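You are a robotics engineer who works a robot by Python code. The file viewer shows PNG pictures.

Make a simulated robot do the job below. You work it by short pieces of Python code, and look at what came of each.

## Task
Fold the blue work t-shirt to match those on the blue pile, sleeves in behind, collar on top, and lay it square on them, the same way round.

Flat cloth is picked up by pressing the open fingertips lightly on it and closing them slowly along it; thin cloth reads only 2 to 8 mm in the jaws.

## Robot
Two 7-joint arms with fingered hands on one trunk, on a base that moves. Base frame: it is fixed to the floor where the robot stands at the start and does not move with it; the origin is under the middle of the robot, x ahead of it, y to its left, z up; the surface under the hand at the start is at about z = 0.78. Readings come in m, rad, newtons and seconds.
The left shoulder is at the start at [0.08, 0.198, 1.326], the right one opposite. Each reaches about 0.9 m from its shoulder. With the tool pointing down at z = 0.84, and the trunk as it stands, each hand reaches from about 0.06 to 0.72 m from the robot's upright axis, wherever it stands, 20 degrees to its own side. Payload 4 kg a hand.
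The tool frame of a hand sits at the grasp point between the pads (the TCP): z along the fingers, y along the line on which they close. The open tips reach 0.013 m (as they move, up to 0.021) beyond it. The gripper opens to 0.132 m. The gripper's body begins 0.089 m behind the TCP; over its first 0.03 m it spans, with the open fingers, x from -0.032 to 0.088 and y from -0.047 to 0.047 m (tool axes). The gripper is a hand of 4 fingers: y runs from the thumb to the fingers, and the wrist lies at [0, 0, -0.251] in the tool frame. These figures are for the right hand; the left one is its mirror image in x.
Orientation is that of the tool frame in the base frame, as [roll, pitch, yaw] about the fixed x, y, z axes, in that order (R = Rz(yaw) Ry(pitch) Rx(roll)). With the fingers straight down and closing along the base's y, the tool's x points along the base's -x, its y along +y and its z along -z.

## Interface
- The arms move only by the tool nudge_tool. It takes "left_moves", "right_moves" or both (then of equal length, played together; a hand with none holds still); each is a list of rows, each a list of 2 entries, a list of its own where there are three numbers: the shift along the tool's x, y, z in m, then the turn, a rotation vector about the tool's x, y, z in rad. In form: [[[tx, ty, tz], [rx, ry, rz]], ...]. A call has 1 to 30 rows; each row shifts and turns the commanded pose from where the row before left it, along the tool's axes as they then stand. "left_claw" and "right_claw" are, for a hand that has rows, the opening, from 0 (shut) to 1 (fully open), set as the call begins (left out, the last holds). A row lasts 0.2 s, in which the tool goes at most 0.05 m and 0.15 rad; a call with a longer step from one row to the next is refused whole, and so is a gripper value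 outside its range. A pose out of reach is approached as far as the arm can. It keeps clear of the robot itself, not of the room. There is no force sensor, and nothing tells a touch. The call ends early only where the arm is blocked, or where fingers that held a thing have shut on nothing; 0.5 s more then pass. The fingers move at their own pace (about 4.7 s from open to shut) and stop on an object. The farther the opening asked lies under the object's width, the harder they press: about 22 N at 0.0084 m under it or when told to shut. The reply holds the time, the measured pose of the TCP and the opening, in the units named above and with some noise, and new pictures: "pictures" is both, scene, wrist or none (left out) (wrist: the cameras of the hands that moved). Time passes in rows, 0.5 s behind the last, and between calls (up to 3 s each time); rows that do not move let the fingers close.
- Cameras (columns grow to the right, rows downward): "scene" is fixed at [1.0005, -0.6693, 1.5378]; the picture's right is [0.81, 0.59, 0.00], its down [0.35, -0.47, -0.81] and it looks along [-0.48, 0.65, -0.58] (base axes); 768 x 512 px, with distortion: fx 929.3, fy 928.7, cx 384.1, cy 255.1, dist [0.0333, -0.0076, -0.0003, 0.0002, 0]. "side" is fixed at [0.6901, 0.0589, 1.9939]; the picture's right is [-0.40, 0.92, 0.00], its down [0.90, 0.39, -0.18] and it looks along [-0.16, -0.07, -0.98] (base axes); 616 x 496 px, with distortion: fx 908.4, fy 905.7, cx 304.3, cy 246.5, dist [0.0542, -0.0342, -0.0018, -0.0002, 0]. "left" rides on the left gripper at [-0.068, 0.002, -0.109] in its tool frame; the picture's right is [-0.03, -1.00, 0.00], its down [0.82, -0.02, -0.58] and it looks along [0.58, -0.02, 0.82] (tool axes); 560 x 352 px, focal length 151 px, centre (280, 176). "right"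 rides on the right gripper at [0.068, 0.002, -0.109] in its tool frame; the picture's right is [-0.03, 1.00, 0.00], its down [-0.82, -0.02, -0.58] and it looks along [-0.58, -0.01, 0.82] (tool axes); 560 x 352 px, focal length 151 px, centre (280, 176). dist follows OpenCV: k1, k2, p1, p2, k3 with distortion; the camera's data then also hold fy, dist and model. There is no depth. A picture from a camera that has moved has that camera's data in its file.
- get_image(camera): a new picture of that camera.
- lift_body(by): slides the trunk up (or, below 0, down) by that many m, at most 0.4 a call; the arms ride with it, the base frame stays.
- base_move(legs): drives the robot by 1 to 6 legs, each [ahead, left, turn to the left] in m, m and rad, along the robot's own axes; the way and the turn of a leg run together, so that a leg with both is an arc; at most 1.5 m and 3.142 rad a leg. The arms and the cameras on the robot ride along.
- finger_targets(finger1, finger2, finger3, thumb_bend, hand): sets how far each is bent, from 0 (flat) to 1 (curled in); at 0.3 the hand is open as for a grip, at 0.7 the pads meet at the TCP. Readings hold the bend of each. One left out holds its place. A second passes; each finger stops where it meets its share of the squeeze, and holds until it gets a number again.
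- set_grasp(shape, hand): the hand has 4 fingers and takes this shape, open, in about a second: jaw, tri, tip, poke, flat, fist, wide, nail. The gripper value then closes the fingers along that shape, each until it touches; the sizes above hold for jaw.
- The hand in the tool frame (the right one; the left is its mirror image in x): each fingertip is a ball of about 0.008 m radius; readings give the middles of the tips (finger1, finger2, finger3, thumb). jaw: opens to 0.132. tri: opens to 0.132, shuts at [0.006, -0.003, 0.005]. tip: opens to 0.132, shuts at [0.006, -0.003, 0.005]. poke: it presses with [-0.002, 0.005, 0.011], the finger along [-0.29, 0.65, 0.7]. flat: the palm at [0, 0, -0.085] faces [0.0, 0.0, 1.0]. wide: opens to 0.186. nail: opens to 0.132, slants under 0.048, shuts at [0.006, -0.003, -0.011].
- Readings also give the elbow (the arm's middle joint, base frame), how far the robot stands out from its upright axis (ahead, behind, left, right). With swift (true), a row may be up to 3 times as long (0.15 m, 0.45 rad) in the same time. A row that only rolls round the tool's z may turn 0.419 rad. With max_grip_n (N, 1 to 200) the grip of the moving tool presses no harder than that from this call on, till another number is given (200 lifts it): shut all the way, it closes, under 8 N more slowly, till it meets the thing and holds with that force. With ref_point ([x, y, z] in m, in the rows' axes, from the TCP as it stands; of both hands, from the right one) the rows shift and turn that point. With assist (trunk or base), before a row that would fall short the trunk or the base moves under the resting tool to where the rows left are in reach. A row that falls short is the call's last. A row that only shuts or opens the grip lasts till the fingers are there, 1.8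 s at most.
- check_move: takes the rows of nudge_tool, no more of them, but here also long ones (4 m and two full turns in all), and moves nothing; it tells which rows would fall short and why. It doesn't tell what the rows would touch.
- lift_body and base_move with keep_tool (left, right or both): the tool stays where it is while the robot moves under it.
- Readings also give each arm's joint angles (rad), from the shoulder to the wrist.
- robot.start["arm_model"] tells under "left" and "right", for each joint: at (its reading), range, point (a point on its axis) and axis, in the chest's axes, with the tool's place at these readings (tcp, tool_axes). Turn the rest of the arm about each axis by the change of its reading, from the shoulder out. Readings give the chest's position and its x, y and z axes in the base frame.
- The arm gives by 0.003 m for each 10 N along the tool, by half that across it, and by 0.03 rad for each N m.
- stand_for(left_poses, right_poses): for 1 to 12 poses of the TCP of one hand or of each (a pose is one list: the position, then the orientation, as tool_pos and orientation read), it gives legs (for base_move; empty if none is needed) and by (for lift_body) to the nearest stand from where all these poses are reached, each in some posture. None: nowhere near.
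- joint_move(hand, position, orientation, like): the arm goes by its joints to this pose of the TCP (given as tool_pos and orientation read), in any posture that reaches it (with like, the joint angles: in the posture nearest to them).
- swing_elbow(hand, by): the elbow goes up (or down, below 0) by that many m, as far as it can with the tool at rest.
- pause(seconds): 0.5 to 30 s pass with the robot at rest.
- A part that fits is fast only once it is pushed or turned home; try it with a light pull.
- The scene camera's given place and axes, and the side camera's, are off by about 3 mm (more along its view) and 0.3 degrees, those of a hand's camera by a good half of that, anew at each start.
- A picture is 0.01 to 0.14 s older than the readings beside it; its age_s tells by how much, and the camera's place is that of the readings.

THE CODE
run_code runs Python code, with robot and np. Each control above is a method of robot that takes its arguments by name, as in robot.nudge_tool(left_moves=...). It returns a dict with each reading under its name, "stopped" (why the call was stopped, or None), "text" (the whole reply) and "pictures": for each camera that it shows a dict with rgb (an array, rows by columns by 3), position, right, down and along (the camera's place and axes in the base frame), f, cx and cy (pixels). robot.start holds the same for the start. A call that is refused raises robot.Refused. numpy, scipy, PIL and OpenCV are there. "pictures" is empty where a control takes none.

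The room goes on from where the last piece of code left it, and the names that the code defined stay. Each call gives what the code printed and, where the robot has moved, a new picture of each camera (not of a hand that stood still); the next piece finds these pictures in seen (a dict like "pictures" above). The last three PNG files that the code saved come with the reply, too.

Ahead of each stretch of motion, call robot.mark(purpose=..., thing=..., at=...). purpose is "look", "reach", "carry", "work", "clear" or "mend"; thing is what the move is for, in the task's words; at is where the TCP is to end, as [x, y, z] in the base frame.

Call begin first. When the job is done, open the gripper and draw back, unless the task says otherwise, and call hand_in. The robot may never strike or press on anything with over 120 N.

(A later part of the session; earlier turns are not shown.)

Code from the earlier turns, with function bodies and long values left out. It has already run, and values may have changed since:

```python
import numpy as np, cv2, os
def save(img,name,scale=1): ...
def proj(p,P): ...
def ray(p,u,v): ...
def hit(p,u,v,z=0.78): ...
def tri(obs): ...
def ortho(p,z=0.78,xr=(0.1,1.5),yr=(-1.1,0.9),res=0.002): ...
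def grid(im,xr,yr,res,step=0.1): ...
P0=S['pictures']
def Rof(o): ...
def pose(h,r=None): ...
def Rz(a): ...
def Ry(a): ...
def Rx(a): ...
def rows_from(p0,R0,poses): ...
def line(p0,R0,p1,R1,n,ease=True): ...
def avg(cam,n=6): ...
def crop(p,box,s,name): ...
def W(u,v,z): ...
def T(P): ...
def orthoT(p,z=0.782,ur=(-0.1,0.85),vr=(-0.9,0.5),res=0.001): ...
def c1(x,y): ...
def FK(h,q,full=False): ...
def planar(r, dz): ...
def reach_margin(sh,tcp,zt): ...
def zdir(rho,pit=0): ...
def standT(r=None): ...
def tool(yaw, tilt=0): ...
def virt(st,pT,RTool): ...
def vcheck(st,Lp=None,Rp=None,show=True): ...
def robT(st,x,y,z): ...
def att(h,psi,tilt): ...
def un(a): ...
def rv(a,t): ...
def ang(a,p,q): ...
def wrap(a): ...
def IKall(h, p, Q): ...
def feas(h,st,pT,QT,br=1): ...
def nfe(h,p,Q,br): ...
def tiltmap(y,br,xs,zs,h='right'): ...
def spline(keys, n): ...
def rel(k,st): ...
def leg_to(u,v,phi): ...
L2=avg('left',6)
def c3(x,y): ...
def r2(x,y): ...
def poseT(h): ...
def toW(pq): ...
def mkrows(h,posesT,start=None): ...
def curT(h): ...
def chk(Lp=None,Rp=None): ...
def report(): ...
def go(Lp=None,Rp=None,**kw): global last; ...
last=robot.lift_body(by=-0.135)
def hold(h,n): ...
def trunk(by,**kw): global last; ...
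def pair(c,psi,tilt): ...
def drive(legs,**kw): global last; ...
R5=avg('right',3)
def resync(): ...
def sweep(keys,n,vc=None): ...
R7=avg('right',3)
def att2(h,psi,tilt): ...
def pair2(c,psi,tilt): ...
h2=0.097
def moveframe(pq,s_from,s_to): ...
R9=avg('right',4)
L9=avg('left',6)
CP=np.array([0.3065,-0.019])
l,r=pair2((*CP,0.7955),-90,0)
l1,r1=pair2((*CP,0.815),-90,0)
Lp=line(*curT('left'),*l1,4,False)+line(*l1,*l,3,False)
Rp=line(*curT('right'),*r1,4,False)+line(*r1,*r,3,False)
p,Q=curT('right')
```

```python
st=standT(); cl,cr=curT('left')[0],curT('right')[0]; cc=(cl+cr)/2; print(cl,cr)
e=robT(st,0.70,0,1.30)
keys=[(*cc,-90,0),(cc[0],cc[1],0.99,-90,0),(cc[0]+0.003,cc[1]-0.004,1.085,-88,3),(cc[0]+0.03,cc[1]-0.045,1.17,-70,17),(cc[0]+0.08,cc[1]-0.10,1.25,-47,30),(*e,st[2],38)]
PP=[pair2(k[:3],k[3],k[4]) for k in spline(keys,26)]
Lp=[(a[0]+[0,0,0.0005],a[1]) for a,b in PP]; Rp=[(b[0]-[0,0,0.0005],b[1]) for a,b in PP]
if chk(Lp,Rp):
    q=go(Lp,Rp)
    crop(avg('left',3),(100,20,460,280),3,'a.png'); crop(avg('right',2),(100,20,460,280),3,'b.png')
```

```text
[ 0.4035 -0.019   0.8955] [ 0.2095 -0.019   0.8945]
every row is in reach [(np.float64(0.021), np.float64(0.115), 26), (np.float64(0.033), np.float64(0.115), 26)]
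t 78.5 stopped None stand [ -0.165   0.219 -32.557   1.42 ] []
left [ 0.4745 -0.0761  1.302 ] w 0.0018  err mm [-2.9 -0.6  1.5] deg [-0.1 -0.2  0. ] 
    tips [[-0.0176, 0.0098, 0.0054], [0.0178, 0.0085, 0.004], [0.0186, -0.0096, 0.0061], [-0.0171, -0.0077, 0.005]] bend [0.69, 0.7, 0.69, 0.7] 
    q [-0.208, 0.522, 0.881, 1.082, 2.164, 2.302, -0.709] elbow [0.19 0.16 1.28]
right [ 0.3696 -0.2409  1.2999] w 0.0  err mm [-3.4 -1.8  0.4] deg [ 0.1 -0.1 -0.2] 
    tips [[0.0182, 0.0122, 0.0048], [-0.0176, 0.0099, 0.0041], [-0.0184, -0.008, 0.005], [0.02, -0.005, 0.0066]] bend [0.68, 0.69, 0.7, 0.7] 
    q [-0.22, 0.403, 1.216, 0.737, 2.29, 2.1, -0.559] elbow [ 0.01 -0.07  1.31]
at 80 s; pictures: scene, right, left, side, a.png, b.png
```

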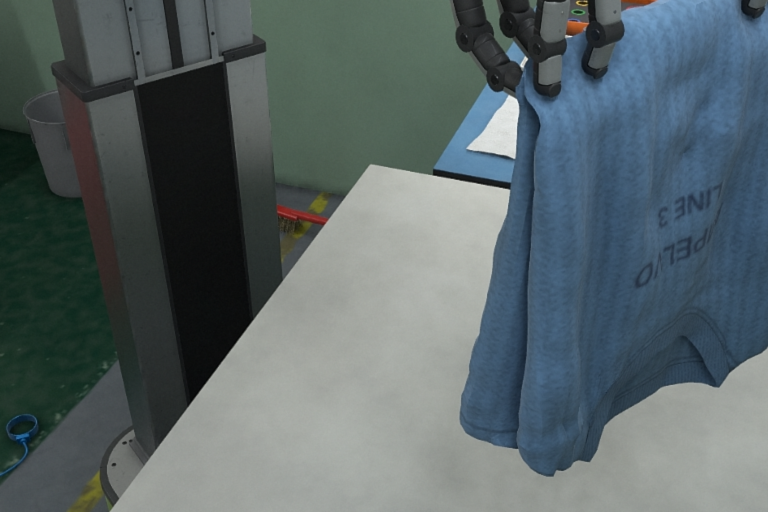

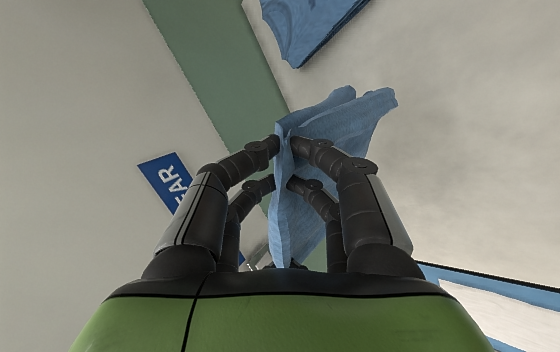

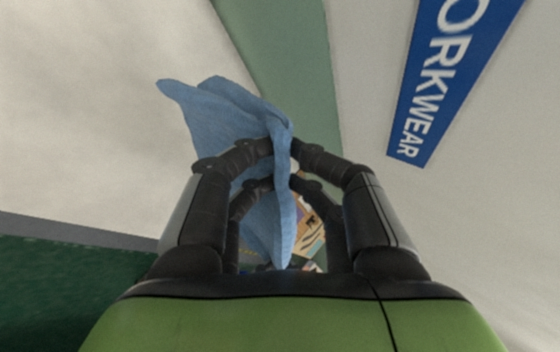

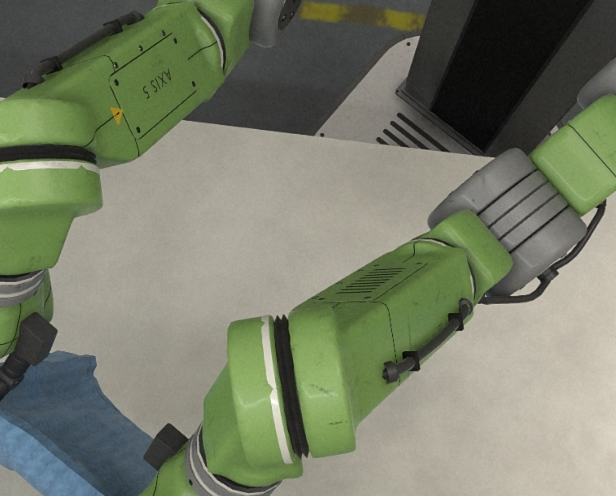

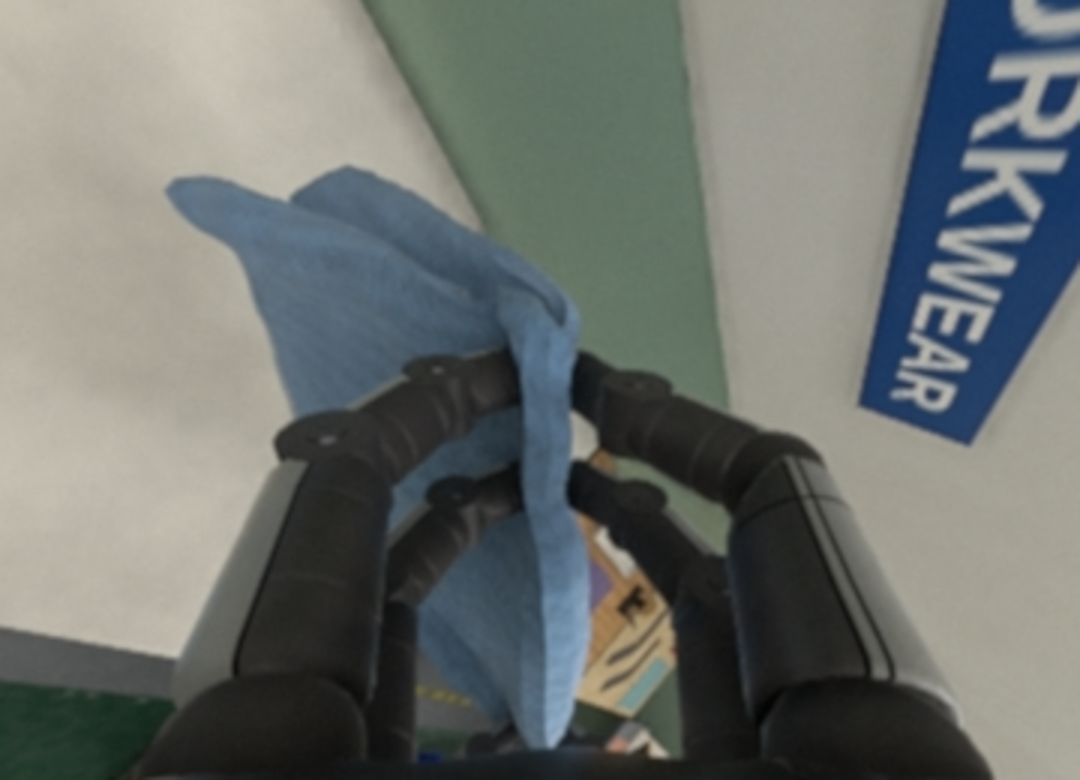

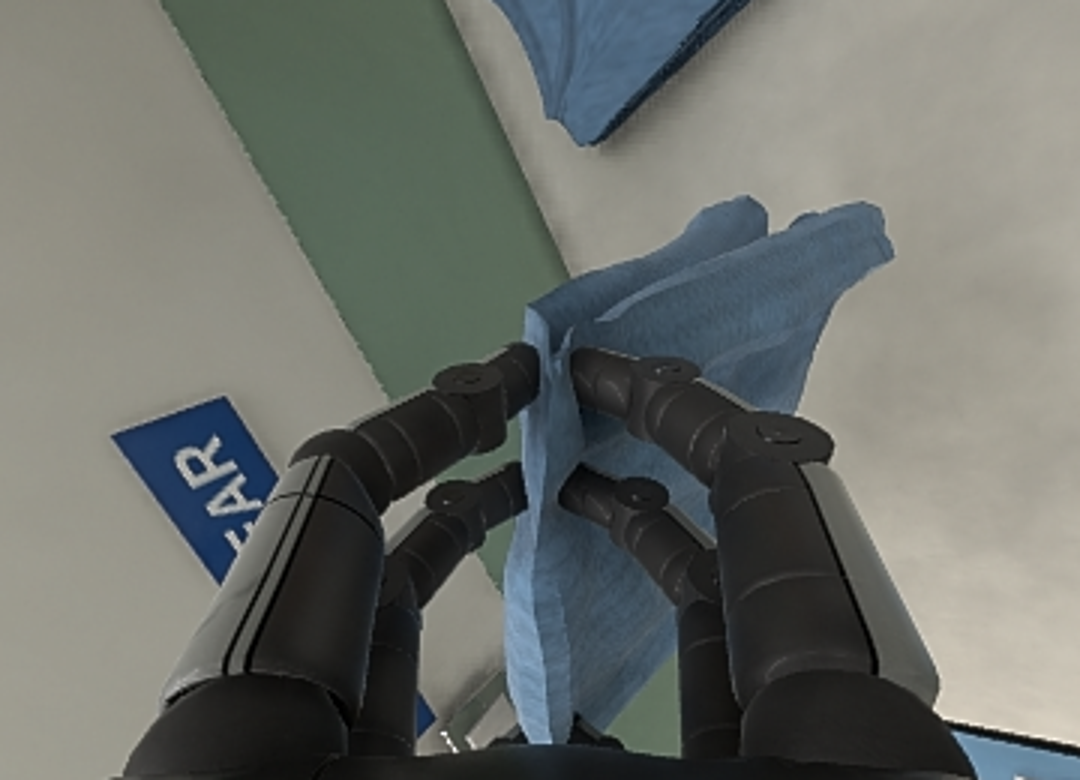

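```python
RA=avg('right',3); LA=avg('left',4); SCA=avg('scene',2); SDA=avg('side',2)
def rb(x,y): return (100+(x+0.5)/3-0.5,20+(y+0.5)/3-0.5)
st=standT(); cc=(poseT('left')[0]+poseT('right')[0])/2
def loc(X): return np.round(Rz(-st[2])@(T(X)-cc),3)
for n,o in [('collar half right corner',[(SCA,548,476),(RA,*rb(750,198))]),('hem right corner',[(SCA,466,430),(RA,*rb(890,255))]),('hem right corner b',[(SCA,466,430),(RA,*rb(870,203))]),('hem left corner',[(SDA,95,358),(LA,*rb(168,186))])]:
    X,e=tri(o); print(n,loc(X),e)
for n,p in dict(R5=R5,R7=R7,LA=LA,L2=L2,R9=R9,L9=L9).items(): print(n,proj(p,P0['scene']['position']))
save(SCA['rgb'],'a.png',2)
```

```text
collar half right corner [ 0.052 -0.126 -0.307] [array([-10.9,   1.9]), array([-3.2,  3.4])]
hem right corner [-0.049 -0.098 -0.357] [array([ 4.8, -0.6]), array([ 1.9, -1.6])]
hem right corner b [-0.026 -0.129 -0.319] [array([-2.1,  0.3]), array([-0.9,  0.8])]
hem left corner [-0.164  0.222  1.177] [array([-10095., -10358.]), array([-10155.7, -10081.7])]
R5 [403.43249687 278.8391574 ]
R7 [3429.34458631 4268.04178089]
LA [401.34094991 316.10445216]
L2 [-10000. -10000.]
R9 [-10000. -10000.]
L9 [-10000. -10000.]
at 80 s; pictures: a.png
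```

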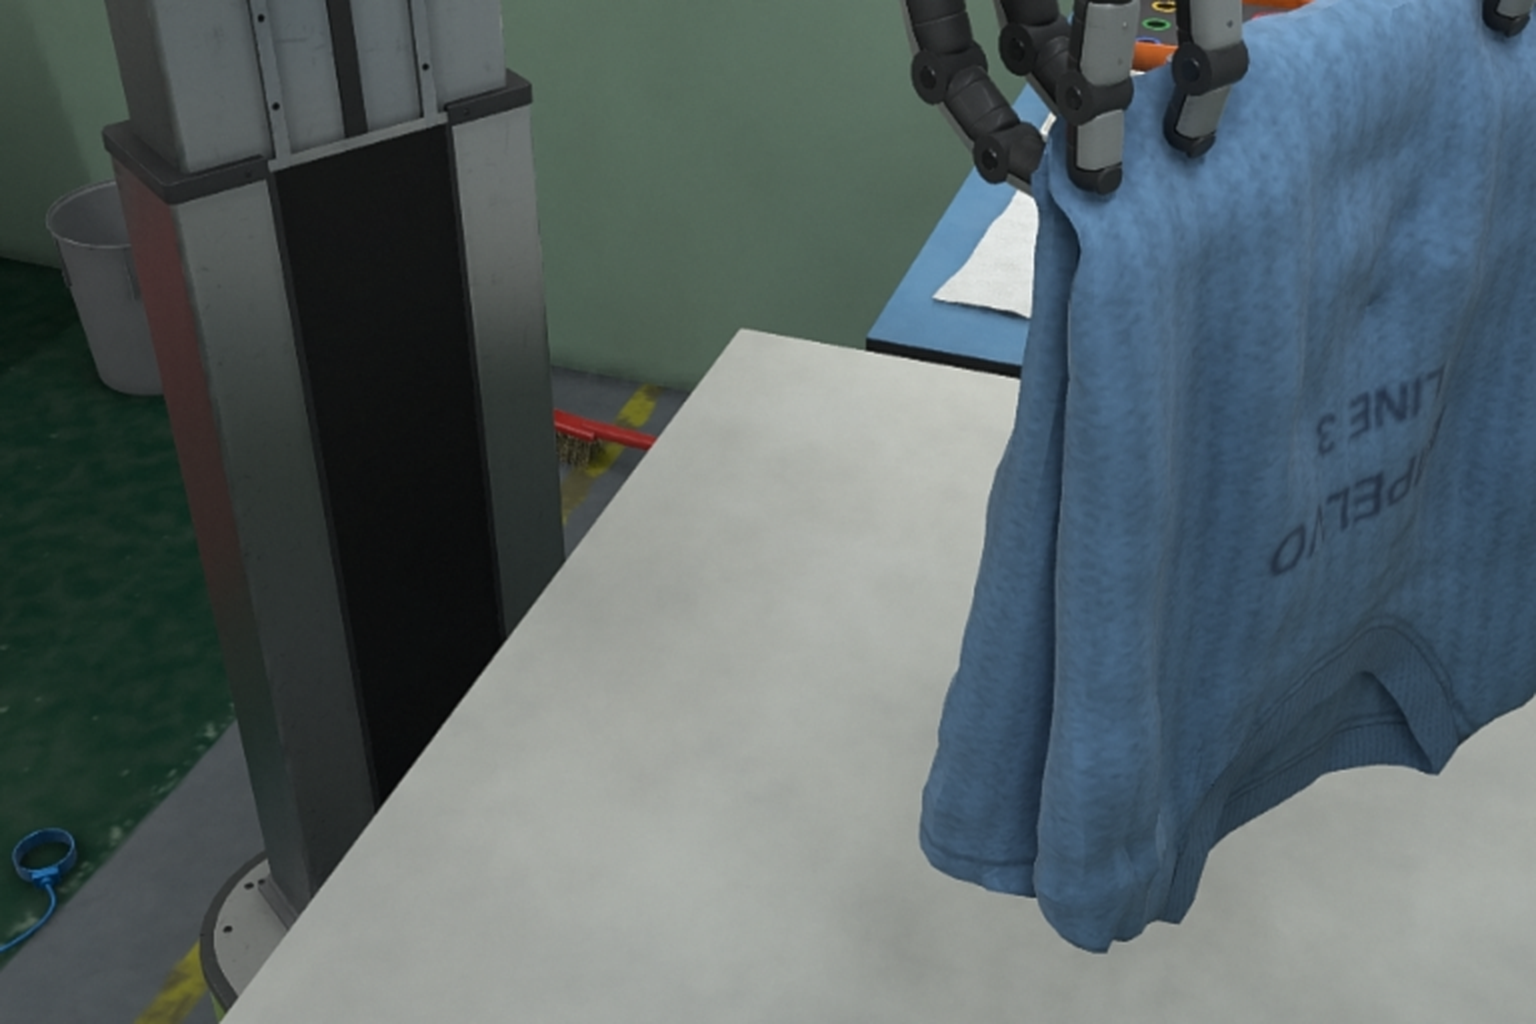

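```python
robot.mark(purpose="carry",thing="folded blue t-shirt to the blue pile",at=[float(a) for a in W(0.64,-0.70,1.17)])
trunk(-0.105)
leg=leg_to(-0.165,-0.615,1.2); print(leg)
drive([leg])
RB=avg('right',4); LB=avg('left',6)
save(RB['rgb'],'a.png',2.5); save(LB['rgb'],'b.png',2.5)
```

```text
t 82.0 stopped None stand [ -0.165   0.219 -32.557   1.318] []
left [ 0.4743 -0.0757  1.1971] w 0.0018  err mm [-3.1 -0.2  1.6] deg [-0.1 -0.2  0. ] 
    tips [[-0.0176, 0.0098, 0.0054], [0.0178, 0.0085, 0.004], [0.0186, -0.0096, 0.0061], [-0.0171, -0.0077, 0.005]] bend [0.69, 0.7, 0.69, 0.7] 
    q [-0.208, 0.522, 0.862, 1.101, 2.164, 2.302, -0.71] elbow [0.19 0.16 1.18]
right [ 0.3699 -0.2403  1.1964] w 0.0  err mm [-3.2 -1.3  1.9] deg [ 0.1 -0.1 -0.2] 
    tips [[0.0182, 0.0122, 0.0048], [-0.0176, 0.0099, 0.0041], [-0.0184, -0.008, 0.005], [0.02, -0.005, 0.0066]] bend [0.68, 0.69, 0.7, 0.7] 
    q [-0.222, 0.4, 1.22, 0.731, 2.293, 2.091, -0.552] elbow [ 0.01 -0.07  1.21]
[0.2285478733782099, -0.8152036420152642, 0.5891779483510019]
t 87.7 stopped None stand [-0.162 -0.613  2.221  1.318] []
left [ 0.5332 -0.4884  1.1965] w 0.0018  err mm [-0.5  0.7  1. ] deg [ 0.1 -0.2  0.1] 
    tips [[-0.0176, 0.0098, 0.0054], [0.0178, 0.0085, 0.004], [0.0186, -0.0096, 0.0061], [-0.0171, -0.0077, 0.005]] bend [0.69, 0.7, 0.69, 0.7] 
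    q [-0.206, 0.522, 0.86, 1.101, 2.164, 2.3, -0.709] elbow [ 0.16 -0.46  1.18]
right [ 0.5413 -0.6836  1.1953] w 0.0  err mm [ 0.1 -0.6  0.8] deg [ 0.2 -0.  -0.2] 
    tips [[0.0182, 0.0122, 0.0048], [-0.0176, 0.0099, 0.0041], [-0.0184, -0.008, 0.005], [0.02, -0.005, 0.0066]] bend [0.68, 0.69, 0.7, 0.7] 
    q [-0.22, 0.398, 1.22, 0.733, 2.295, 2.089, -0.552] elbow [ 0.15 -0.75  1.21]
at 93 s; pictures: scene, right, left, side, a.png, b.png
```

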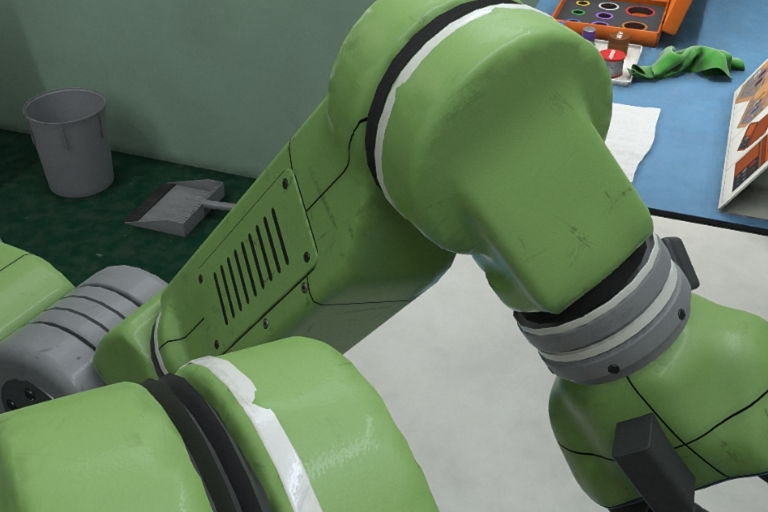

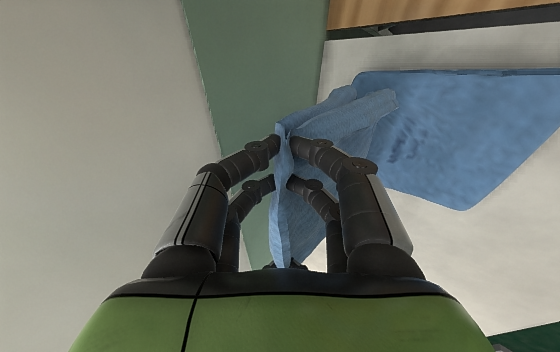

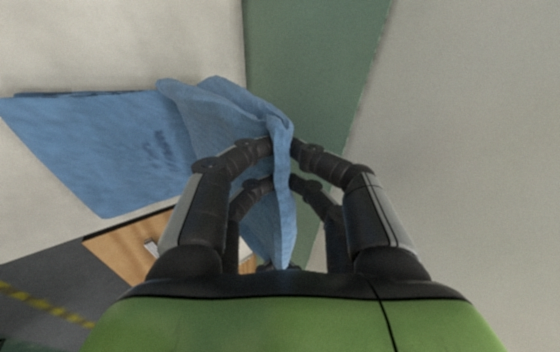

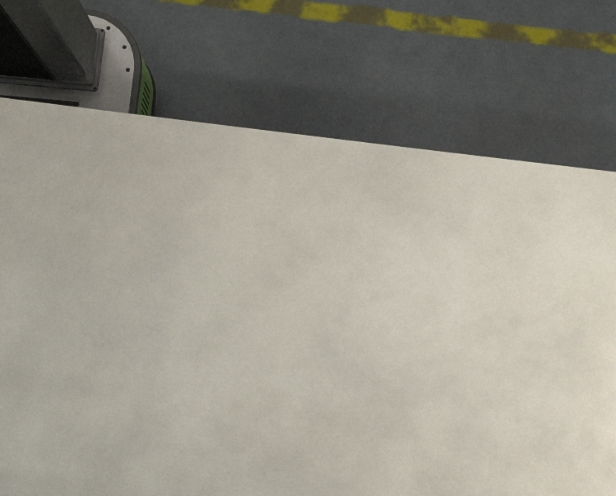

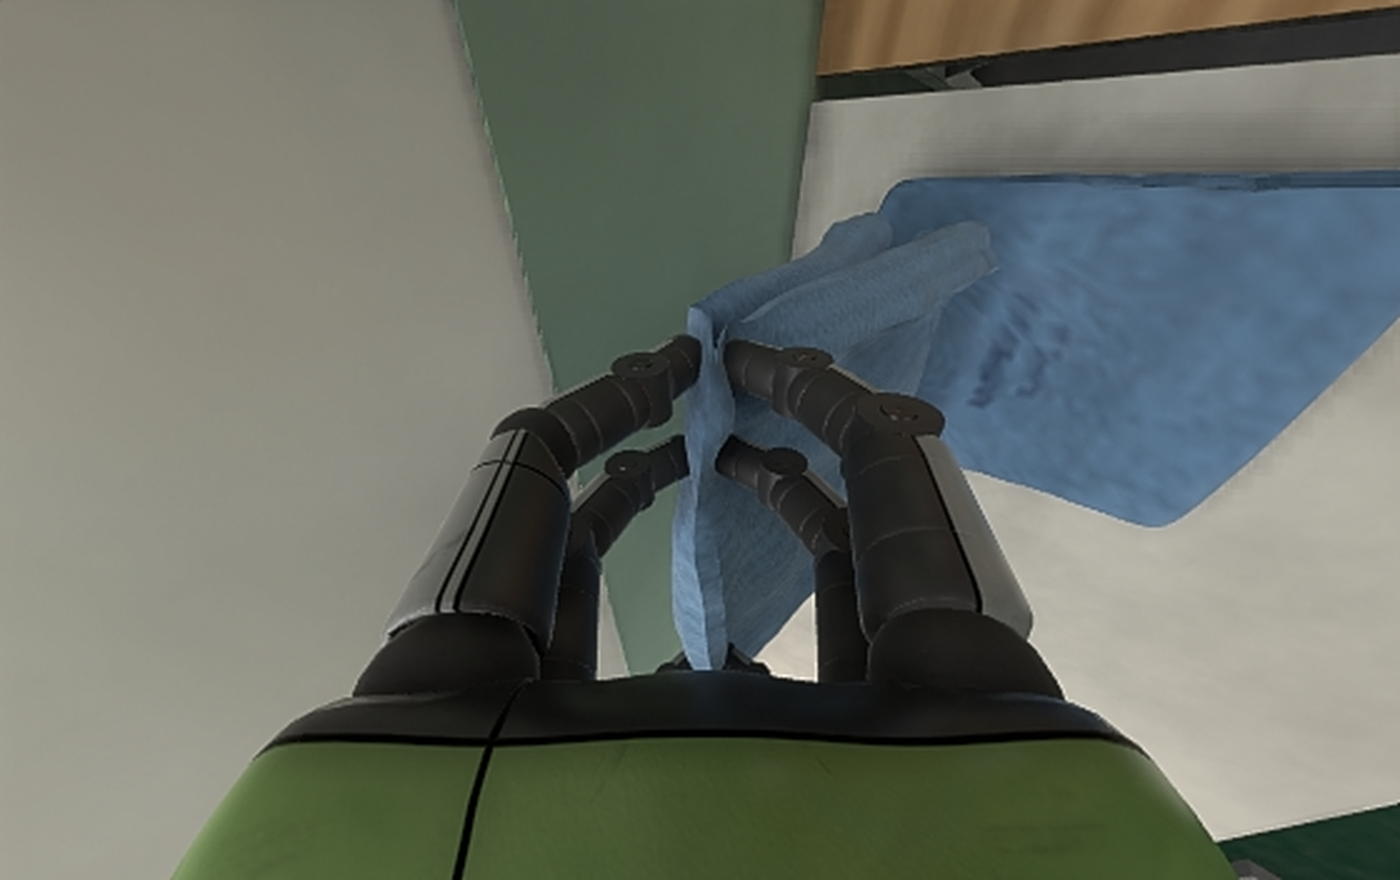

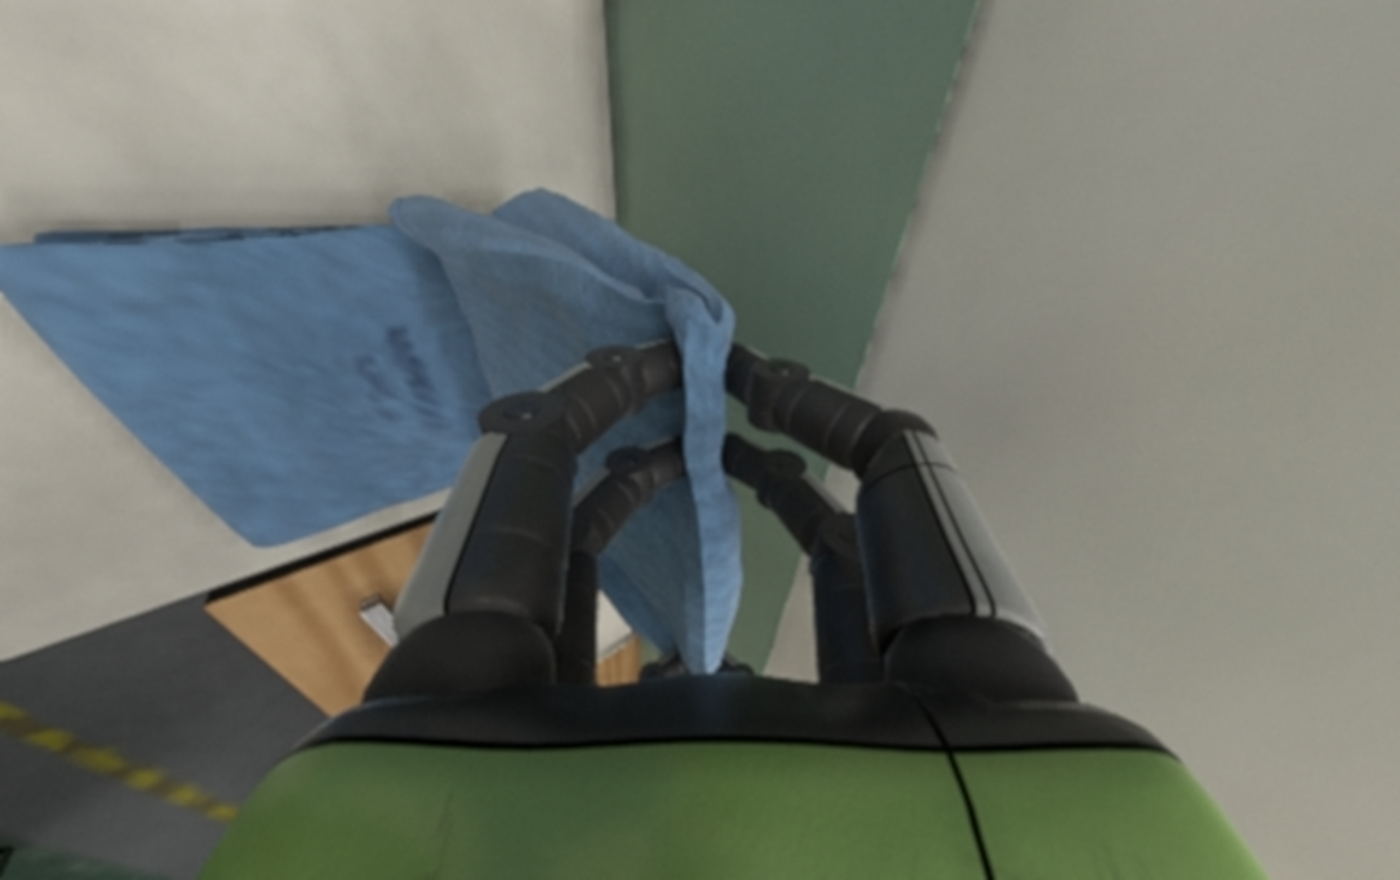

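```python
ur=(0.22,0.76);vr=(-0.84,-0.38)
save(np.hstack([grid(orthoT(p,0.825,ur,vr,0.0006),ur,vr,0.0006,0.05) for p in (LB,RB)]),'a.png')
for n,p,pts in (('L',LB,[(40,244),(200,238),(380,226),(0,290),(255,546),(140,420)]),('R',RB,[(905,181),(1100,185),(1390,188),(1160,526),(1400,315),(1290,420),(960,468)])):
    for x,y in pts: print(n,(x,y),np.round(T(hit(p,*r2(x,y),0.825)),3))
for n,o in [('print O end',[(LB,*r2(415,425)),(RB,*r2(1025,295))]),('print A end',[(LB,*r2(396,328)),(RB,*r2(982,405))]),('LINE L',[(LB,*r2(366,358)),(RB,*r2(1022,392))])]:
    X,e=tri(o); print(n,np.round(T(X),3),e)
print('wall/table', np.round(T(hit(LB,*r2(610,100),0.78)),3),np.round(T(hit(RB,*r2(812,103),0.78)),3))
```

```text
L (40, 244) [ 0.303 -0.474  0.825]
L (200, 238) [ 0.37  -0.472  0.825]
L (380, 226) [ 0.475 -0.465  0.825]
L (0, 290) [ 0.276 -0.499  0.825]
L (255, 546) [ 0.285 -0.738  0.825]
L (140, 420) [ 0.284 -0.594  0.825]
R (905, 181) [ 0.588 -0.739  0.825]
R (1100, 185) [ 0.449 -0.74   0.825]
R (1390, 188) [ 0.321 -0.742  0.825]
R (1160, 526) [ 0.279 -0.477  0.825]
R (1400, 315) [ 0.276 -0.677  0.825]
R (1290, 420) [ 0.273 -0.599  0.825]
R (960, 468) [ 0.442 -0.462  0.825]
print O end [ 0.452 -0.655  0.818] [array([ 3.9, -1. ]), array([4.9, 0.8])]
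print A end [ 0.455 -0.548  0.831] [array([-1.9,  0.3]), array([-1.7, -0.4])]
LINE L [ 0.428 -0.572  0.829] [array([-0.5,  0.1]), array([-0.4, -0.1])]
wall/table [ 0.721 -0.348  0.78 ] [ 0.715 -0.804  0.78 ]
at 93 s; pictures: a.png
```

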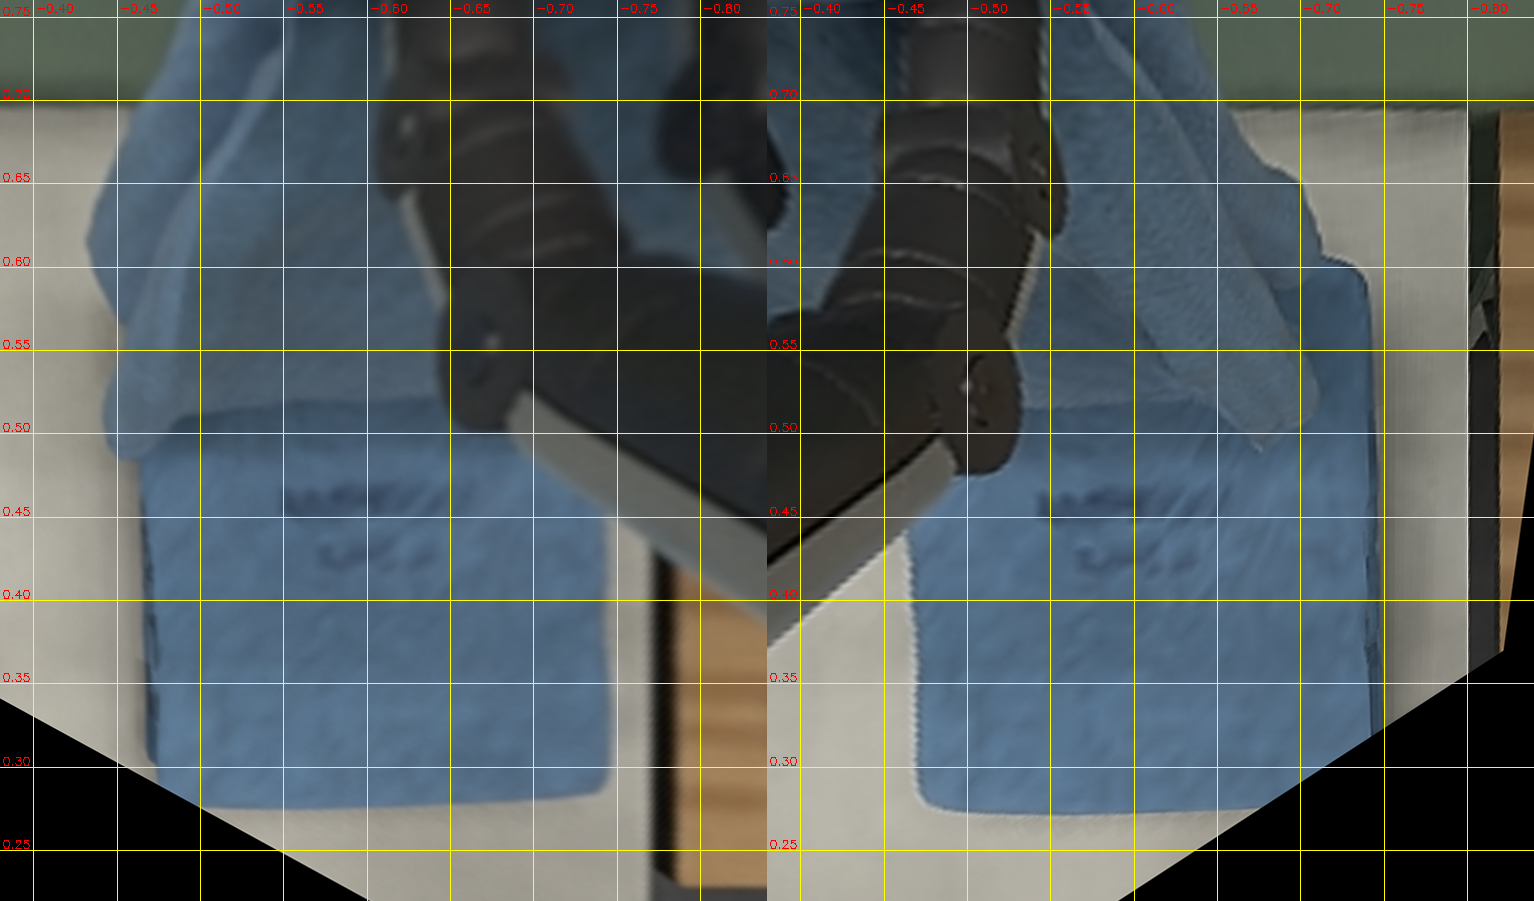

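```python
def sweep2(keys,n):
    PP=[pair2(k[:3],k[3],k[4]) for k in spline(keys,n)]
    return [(a[0]+[0,0,0.0005],a[1]) for a,b in PP],[(b[0]-[0,0,0.0005],b[1]) for a,b in PP]
cc=(curT('left')[0]+curT('right')[0])/2; print(cc)
Lp,Rp=sweep2([(*cc,2.2,38),(0.645,-0.605,1.200,1.4,40)],9)
if chk(Lp,Rp):
    go(Lp,Rp)
    trunk(-0.04)
    RC=avg('right',3); LC=avg('left',4)
    save(np.hstack([grid(orthoT(p,0.825,ur,vr,0.0006),ur,vr,0.0006,0.05) for p in (LC,RC)]),'a.png')
```

```text
[ 0.53744946 -0.5860731   1.195     ]
every row is in reach [(np.float64(0.015), np.float64(0.005), 9), (np.float64(0.015), np.float64(0.005), 9)]
t 96.5 stopped None stand [-0.162 -0.613  2.221  1.318] []
left [ 0.6418 -0.5071  1.2021] w 0.0018  err mm [-0.8  0.9  1.6] deg [ 0.2 -0.   0. ] 
    tips [[-0.0176, 0.0098, 0.0054], [0.0178, 0.0085, 0.004], [0.0186, -0.0096, 0.0061], [-0.0171, -0.0077, 0.005]] bend [0.69, 0.7, 0.69, 0.7] 
    q [-0.206, 0.981, 0.454, 0.799, 2.417, 1.871, -0.443] elbow [ 0.22 -0.47  1.24]
right [ 0.6473 -0.7023  1.2011] w 0.0  err mm [-0.  -0.4  1.6] deg [ 0.3  0.3 -0.3] 
    tips [[0.0182, 0.0122, 0.0048], [-0.0176, 0.0099, 0.0041], [-0.0184, -0.008, 0.005], [0.02, -0.005, 0.0066]] bend [0.68, 0.69, 0.7, 0.7] 
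    q [-0.147, 0.871, 0.768, 0.524, 2.491, 1.773, -0.412] elbow [ 0.21 -0.76  1.26]
t 98.0 stopped None stand [-0.162 -0.613  2.221  1.28 ] []
left [ 0.6411 -0.5068  1.1632] w 0.0018  err mm [-1.5  1.2  2.7] deg [ 0.2 -0.1  0. ] 
    tips [[-0.0176, 0.0098, 0.0054], [0.0178, 0.0085, 0.004], [0.0186, -0.0096, 0.0061], [-0.0171, -0.0077, 0.005]] bend [0.69, 0.7, 0.69, 0.7] 
    q [-0.206, 0.979, 0.447, 0.812, 2.416, 1.873, -0.447] elbow [ 0.22 -0.47  1.2 ]
right [ 0.6471 -0.7027  1.1614] w 0.0  err mm [-0.2 -0.7  1.9] deg [ 0.2  0.2 -0.3] 
    tips [[0.0182, 0.0122, 0.0048], [-0.0176, 0.0099, 0.0041], [-0.0184, -0.008, 0.005], [0.02, -0.005, 0.0066]] bend [0.68, 0.69, 0.7, 0.7] 
    q [-0.147, 0.866, 0.775, 0.517, 2.494, 1.765, -0.408] elbow [ 0.21 -0.76  1.22]
at 100 s; pictures: scene, right, left, side, a.png
```

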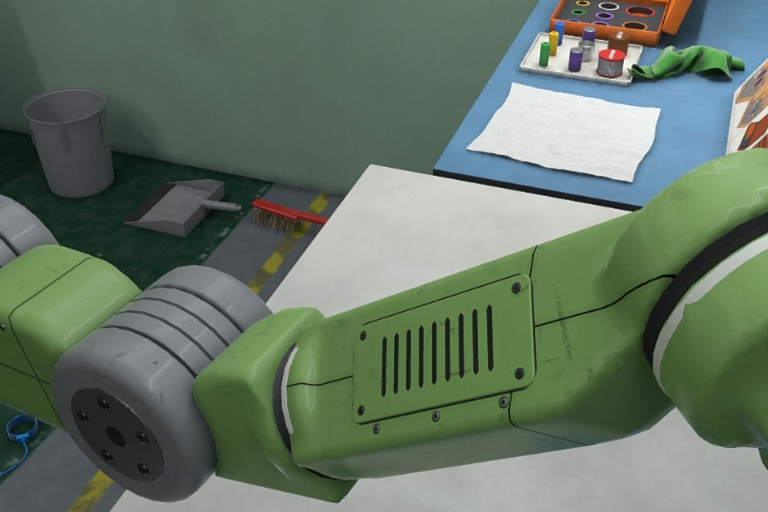

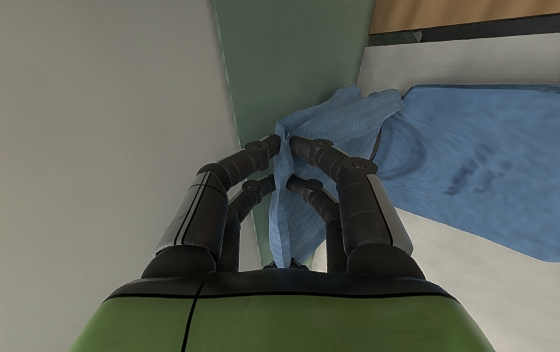

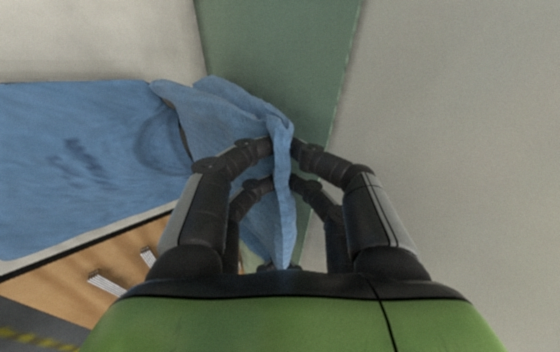

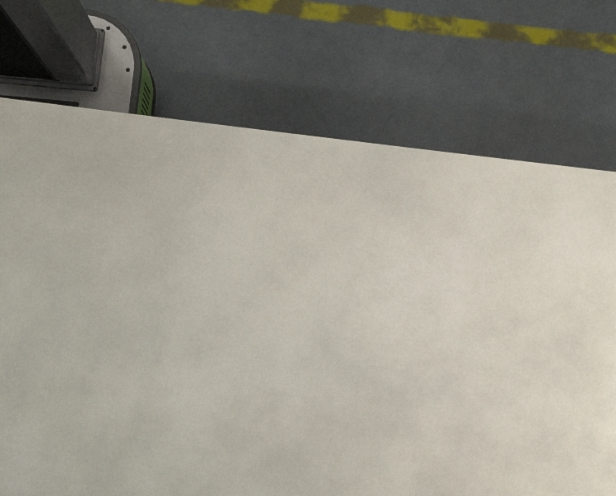

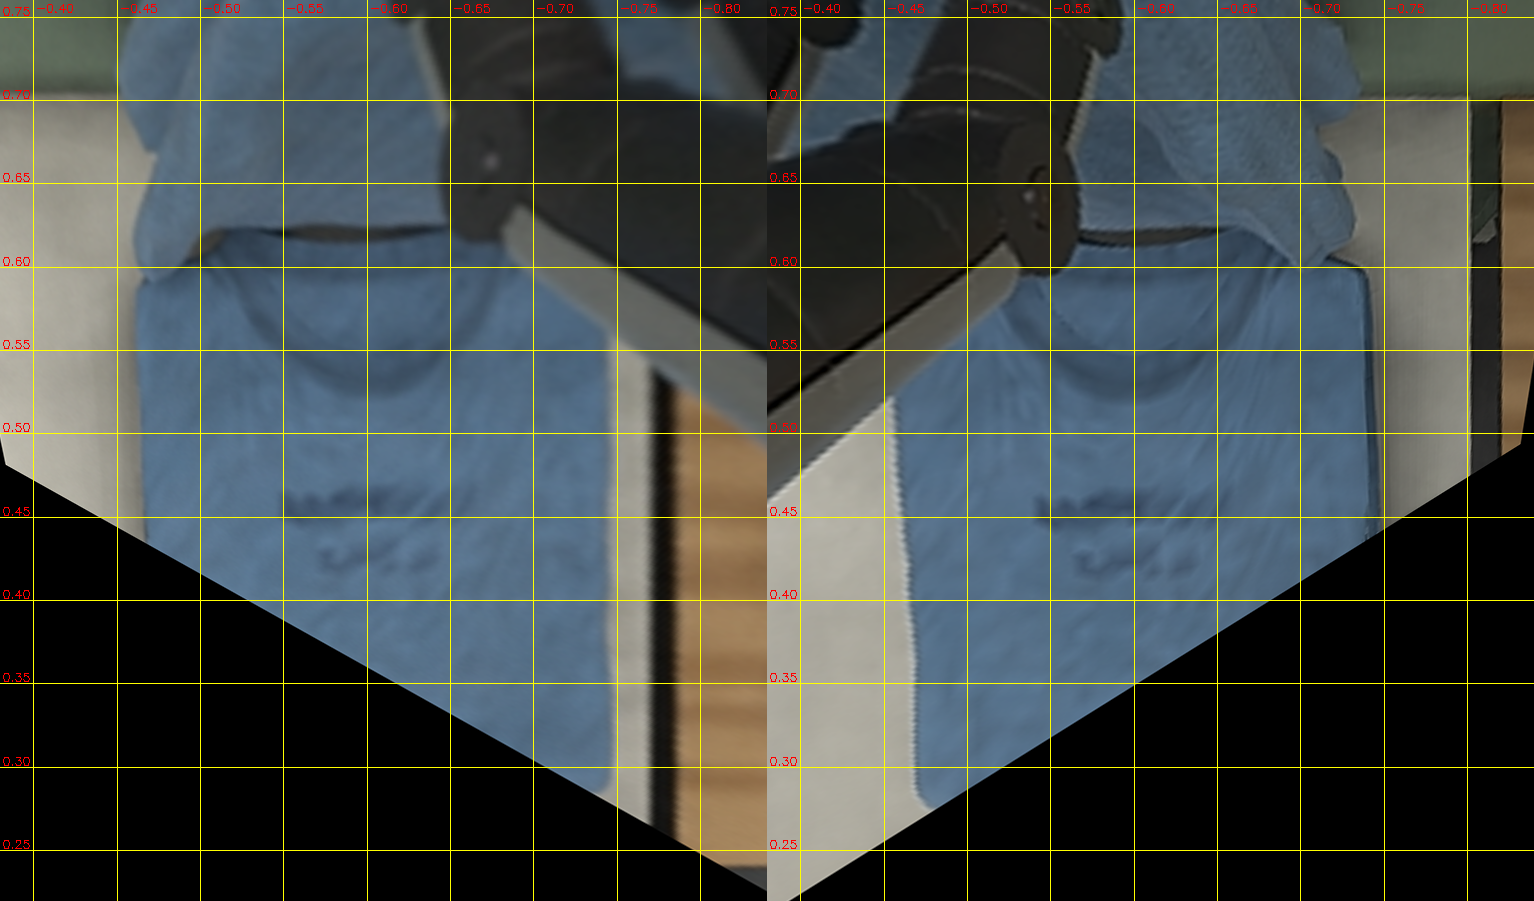

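```python
Lp,Rp=sweep2([(0.645,-0.605,1.160,1.4,40),(0.634,-0.605,1.128,1.4,40),(0.585,-0.606,1.092,1.4,39),(0.505,-0.608,1.028,1.4,38),(0.42,-0.609,0.955,1.4,36)],20)
robot.mark(purpose="carry",thing="folded blue t-shirt: lay it square on the blue pile",at=[float(a) for a in W(0.305,-0.707,0.853)])
if chk(Lp,Rp):
    go(Lp,Rp)
    RD_=avg('right',3); LD_=avg('left',4)
    save(np.hstack([grid(orthoT(p,0.835,ur,vr,0.0006),ur,vr,0.0006,0.05) for p in (LD_,RD_)]),'a.png')
    save(LD_['rgb'],'b.png',2.5); save(RD_['rgb'],'c.png',2.5)
```

```text
every row is in reach [(np.float64(0.026), np.float64(0.007), 20), (np.float64(0.026), np.float64(0.007), 20)]
t 104.1 stopped None stand [-0.162 -0.613  2.221  1.28 ] []
left [ 0.417  -0.5111  0.9566] w 0.0018  err mm [-0.7  0.9  1.1] deg [-0.1 -0.2  0. ] 
    tips [[-0.0176, 0.0098, 0.0054], [0.0178, 0.0085, 0.004], [0.0186, -0.0096, 0.0061], [-0.0171, -0.0077, 0.005]] bend [0.69, 0.7, 0.69, 0.7] 
    q [-0.309, -0.089, 0.7, 1.642, 2.3, 2.011, -0.436] elbow [ 0.02 -0.44  1.  ]
right [ 0.422  -0.7054  0.9554] w 0.0  err mm [-0.3  0.6  0.9] deg [-0.   0.1  0. ] 
    tips [[0.0182, 0.0122, 0.0048], [-0.0176, 0.0099, 0.0041], [-0.0184, -0.008, 0.005], [0.02, -0.005, 0.0066]] bend [0.68, 0.69, 0.7, 0.7] 
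    q [-0.244, -0.358, 1.141, 1.346, 2.414, 1.834, -0.363] elbow [ 0.01 -0.79  1.03]
at 105 s; pictures: scene, right, left, side, a.png, b.png, c.png
```

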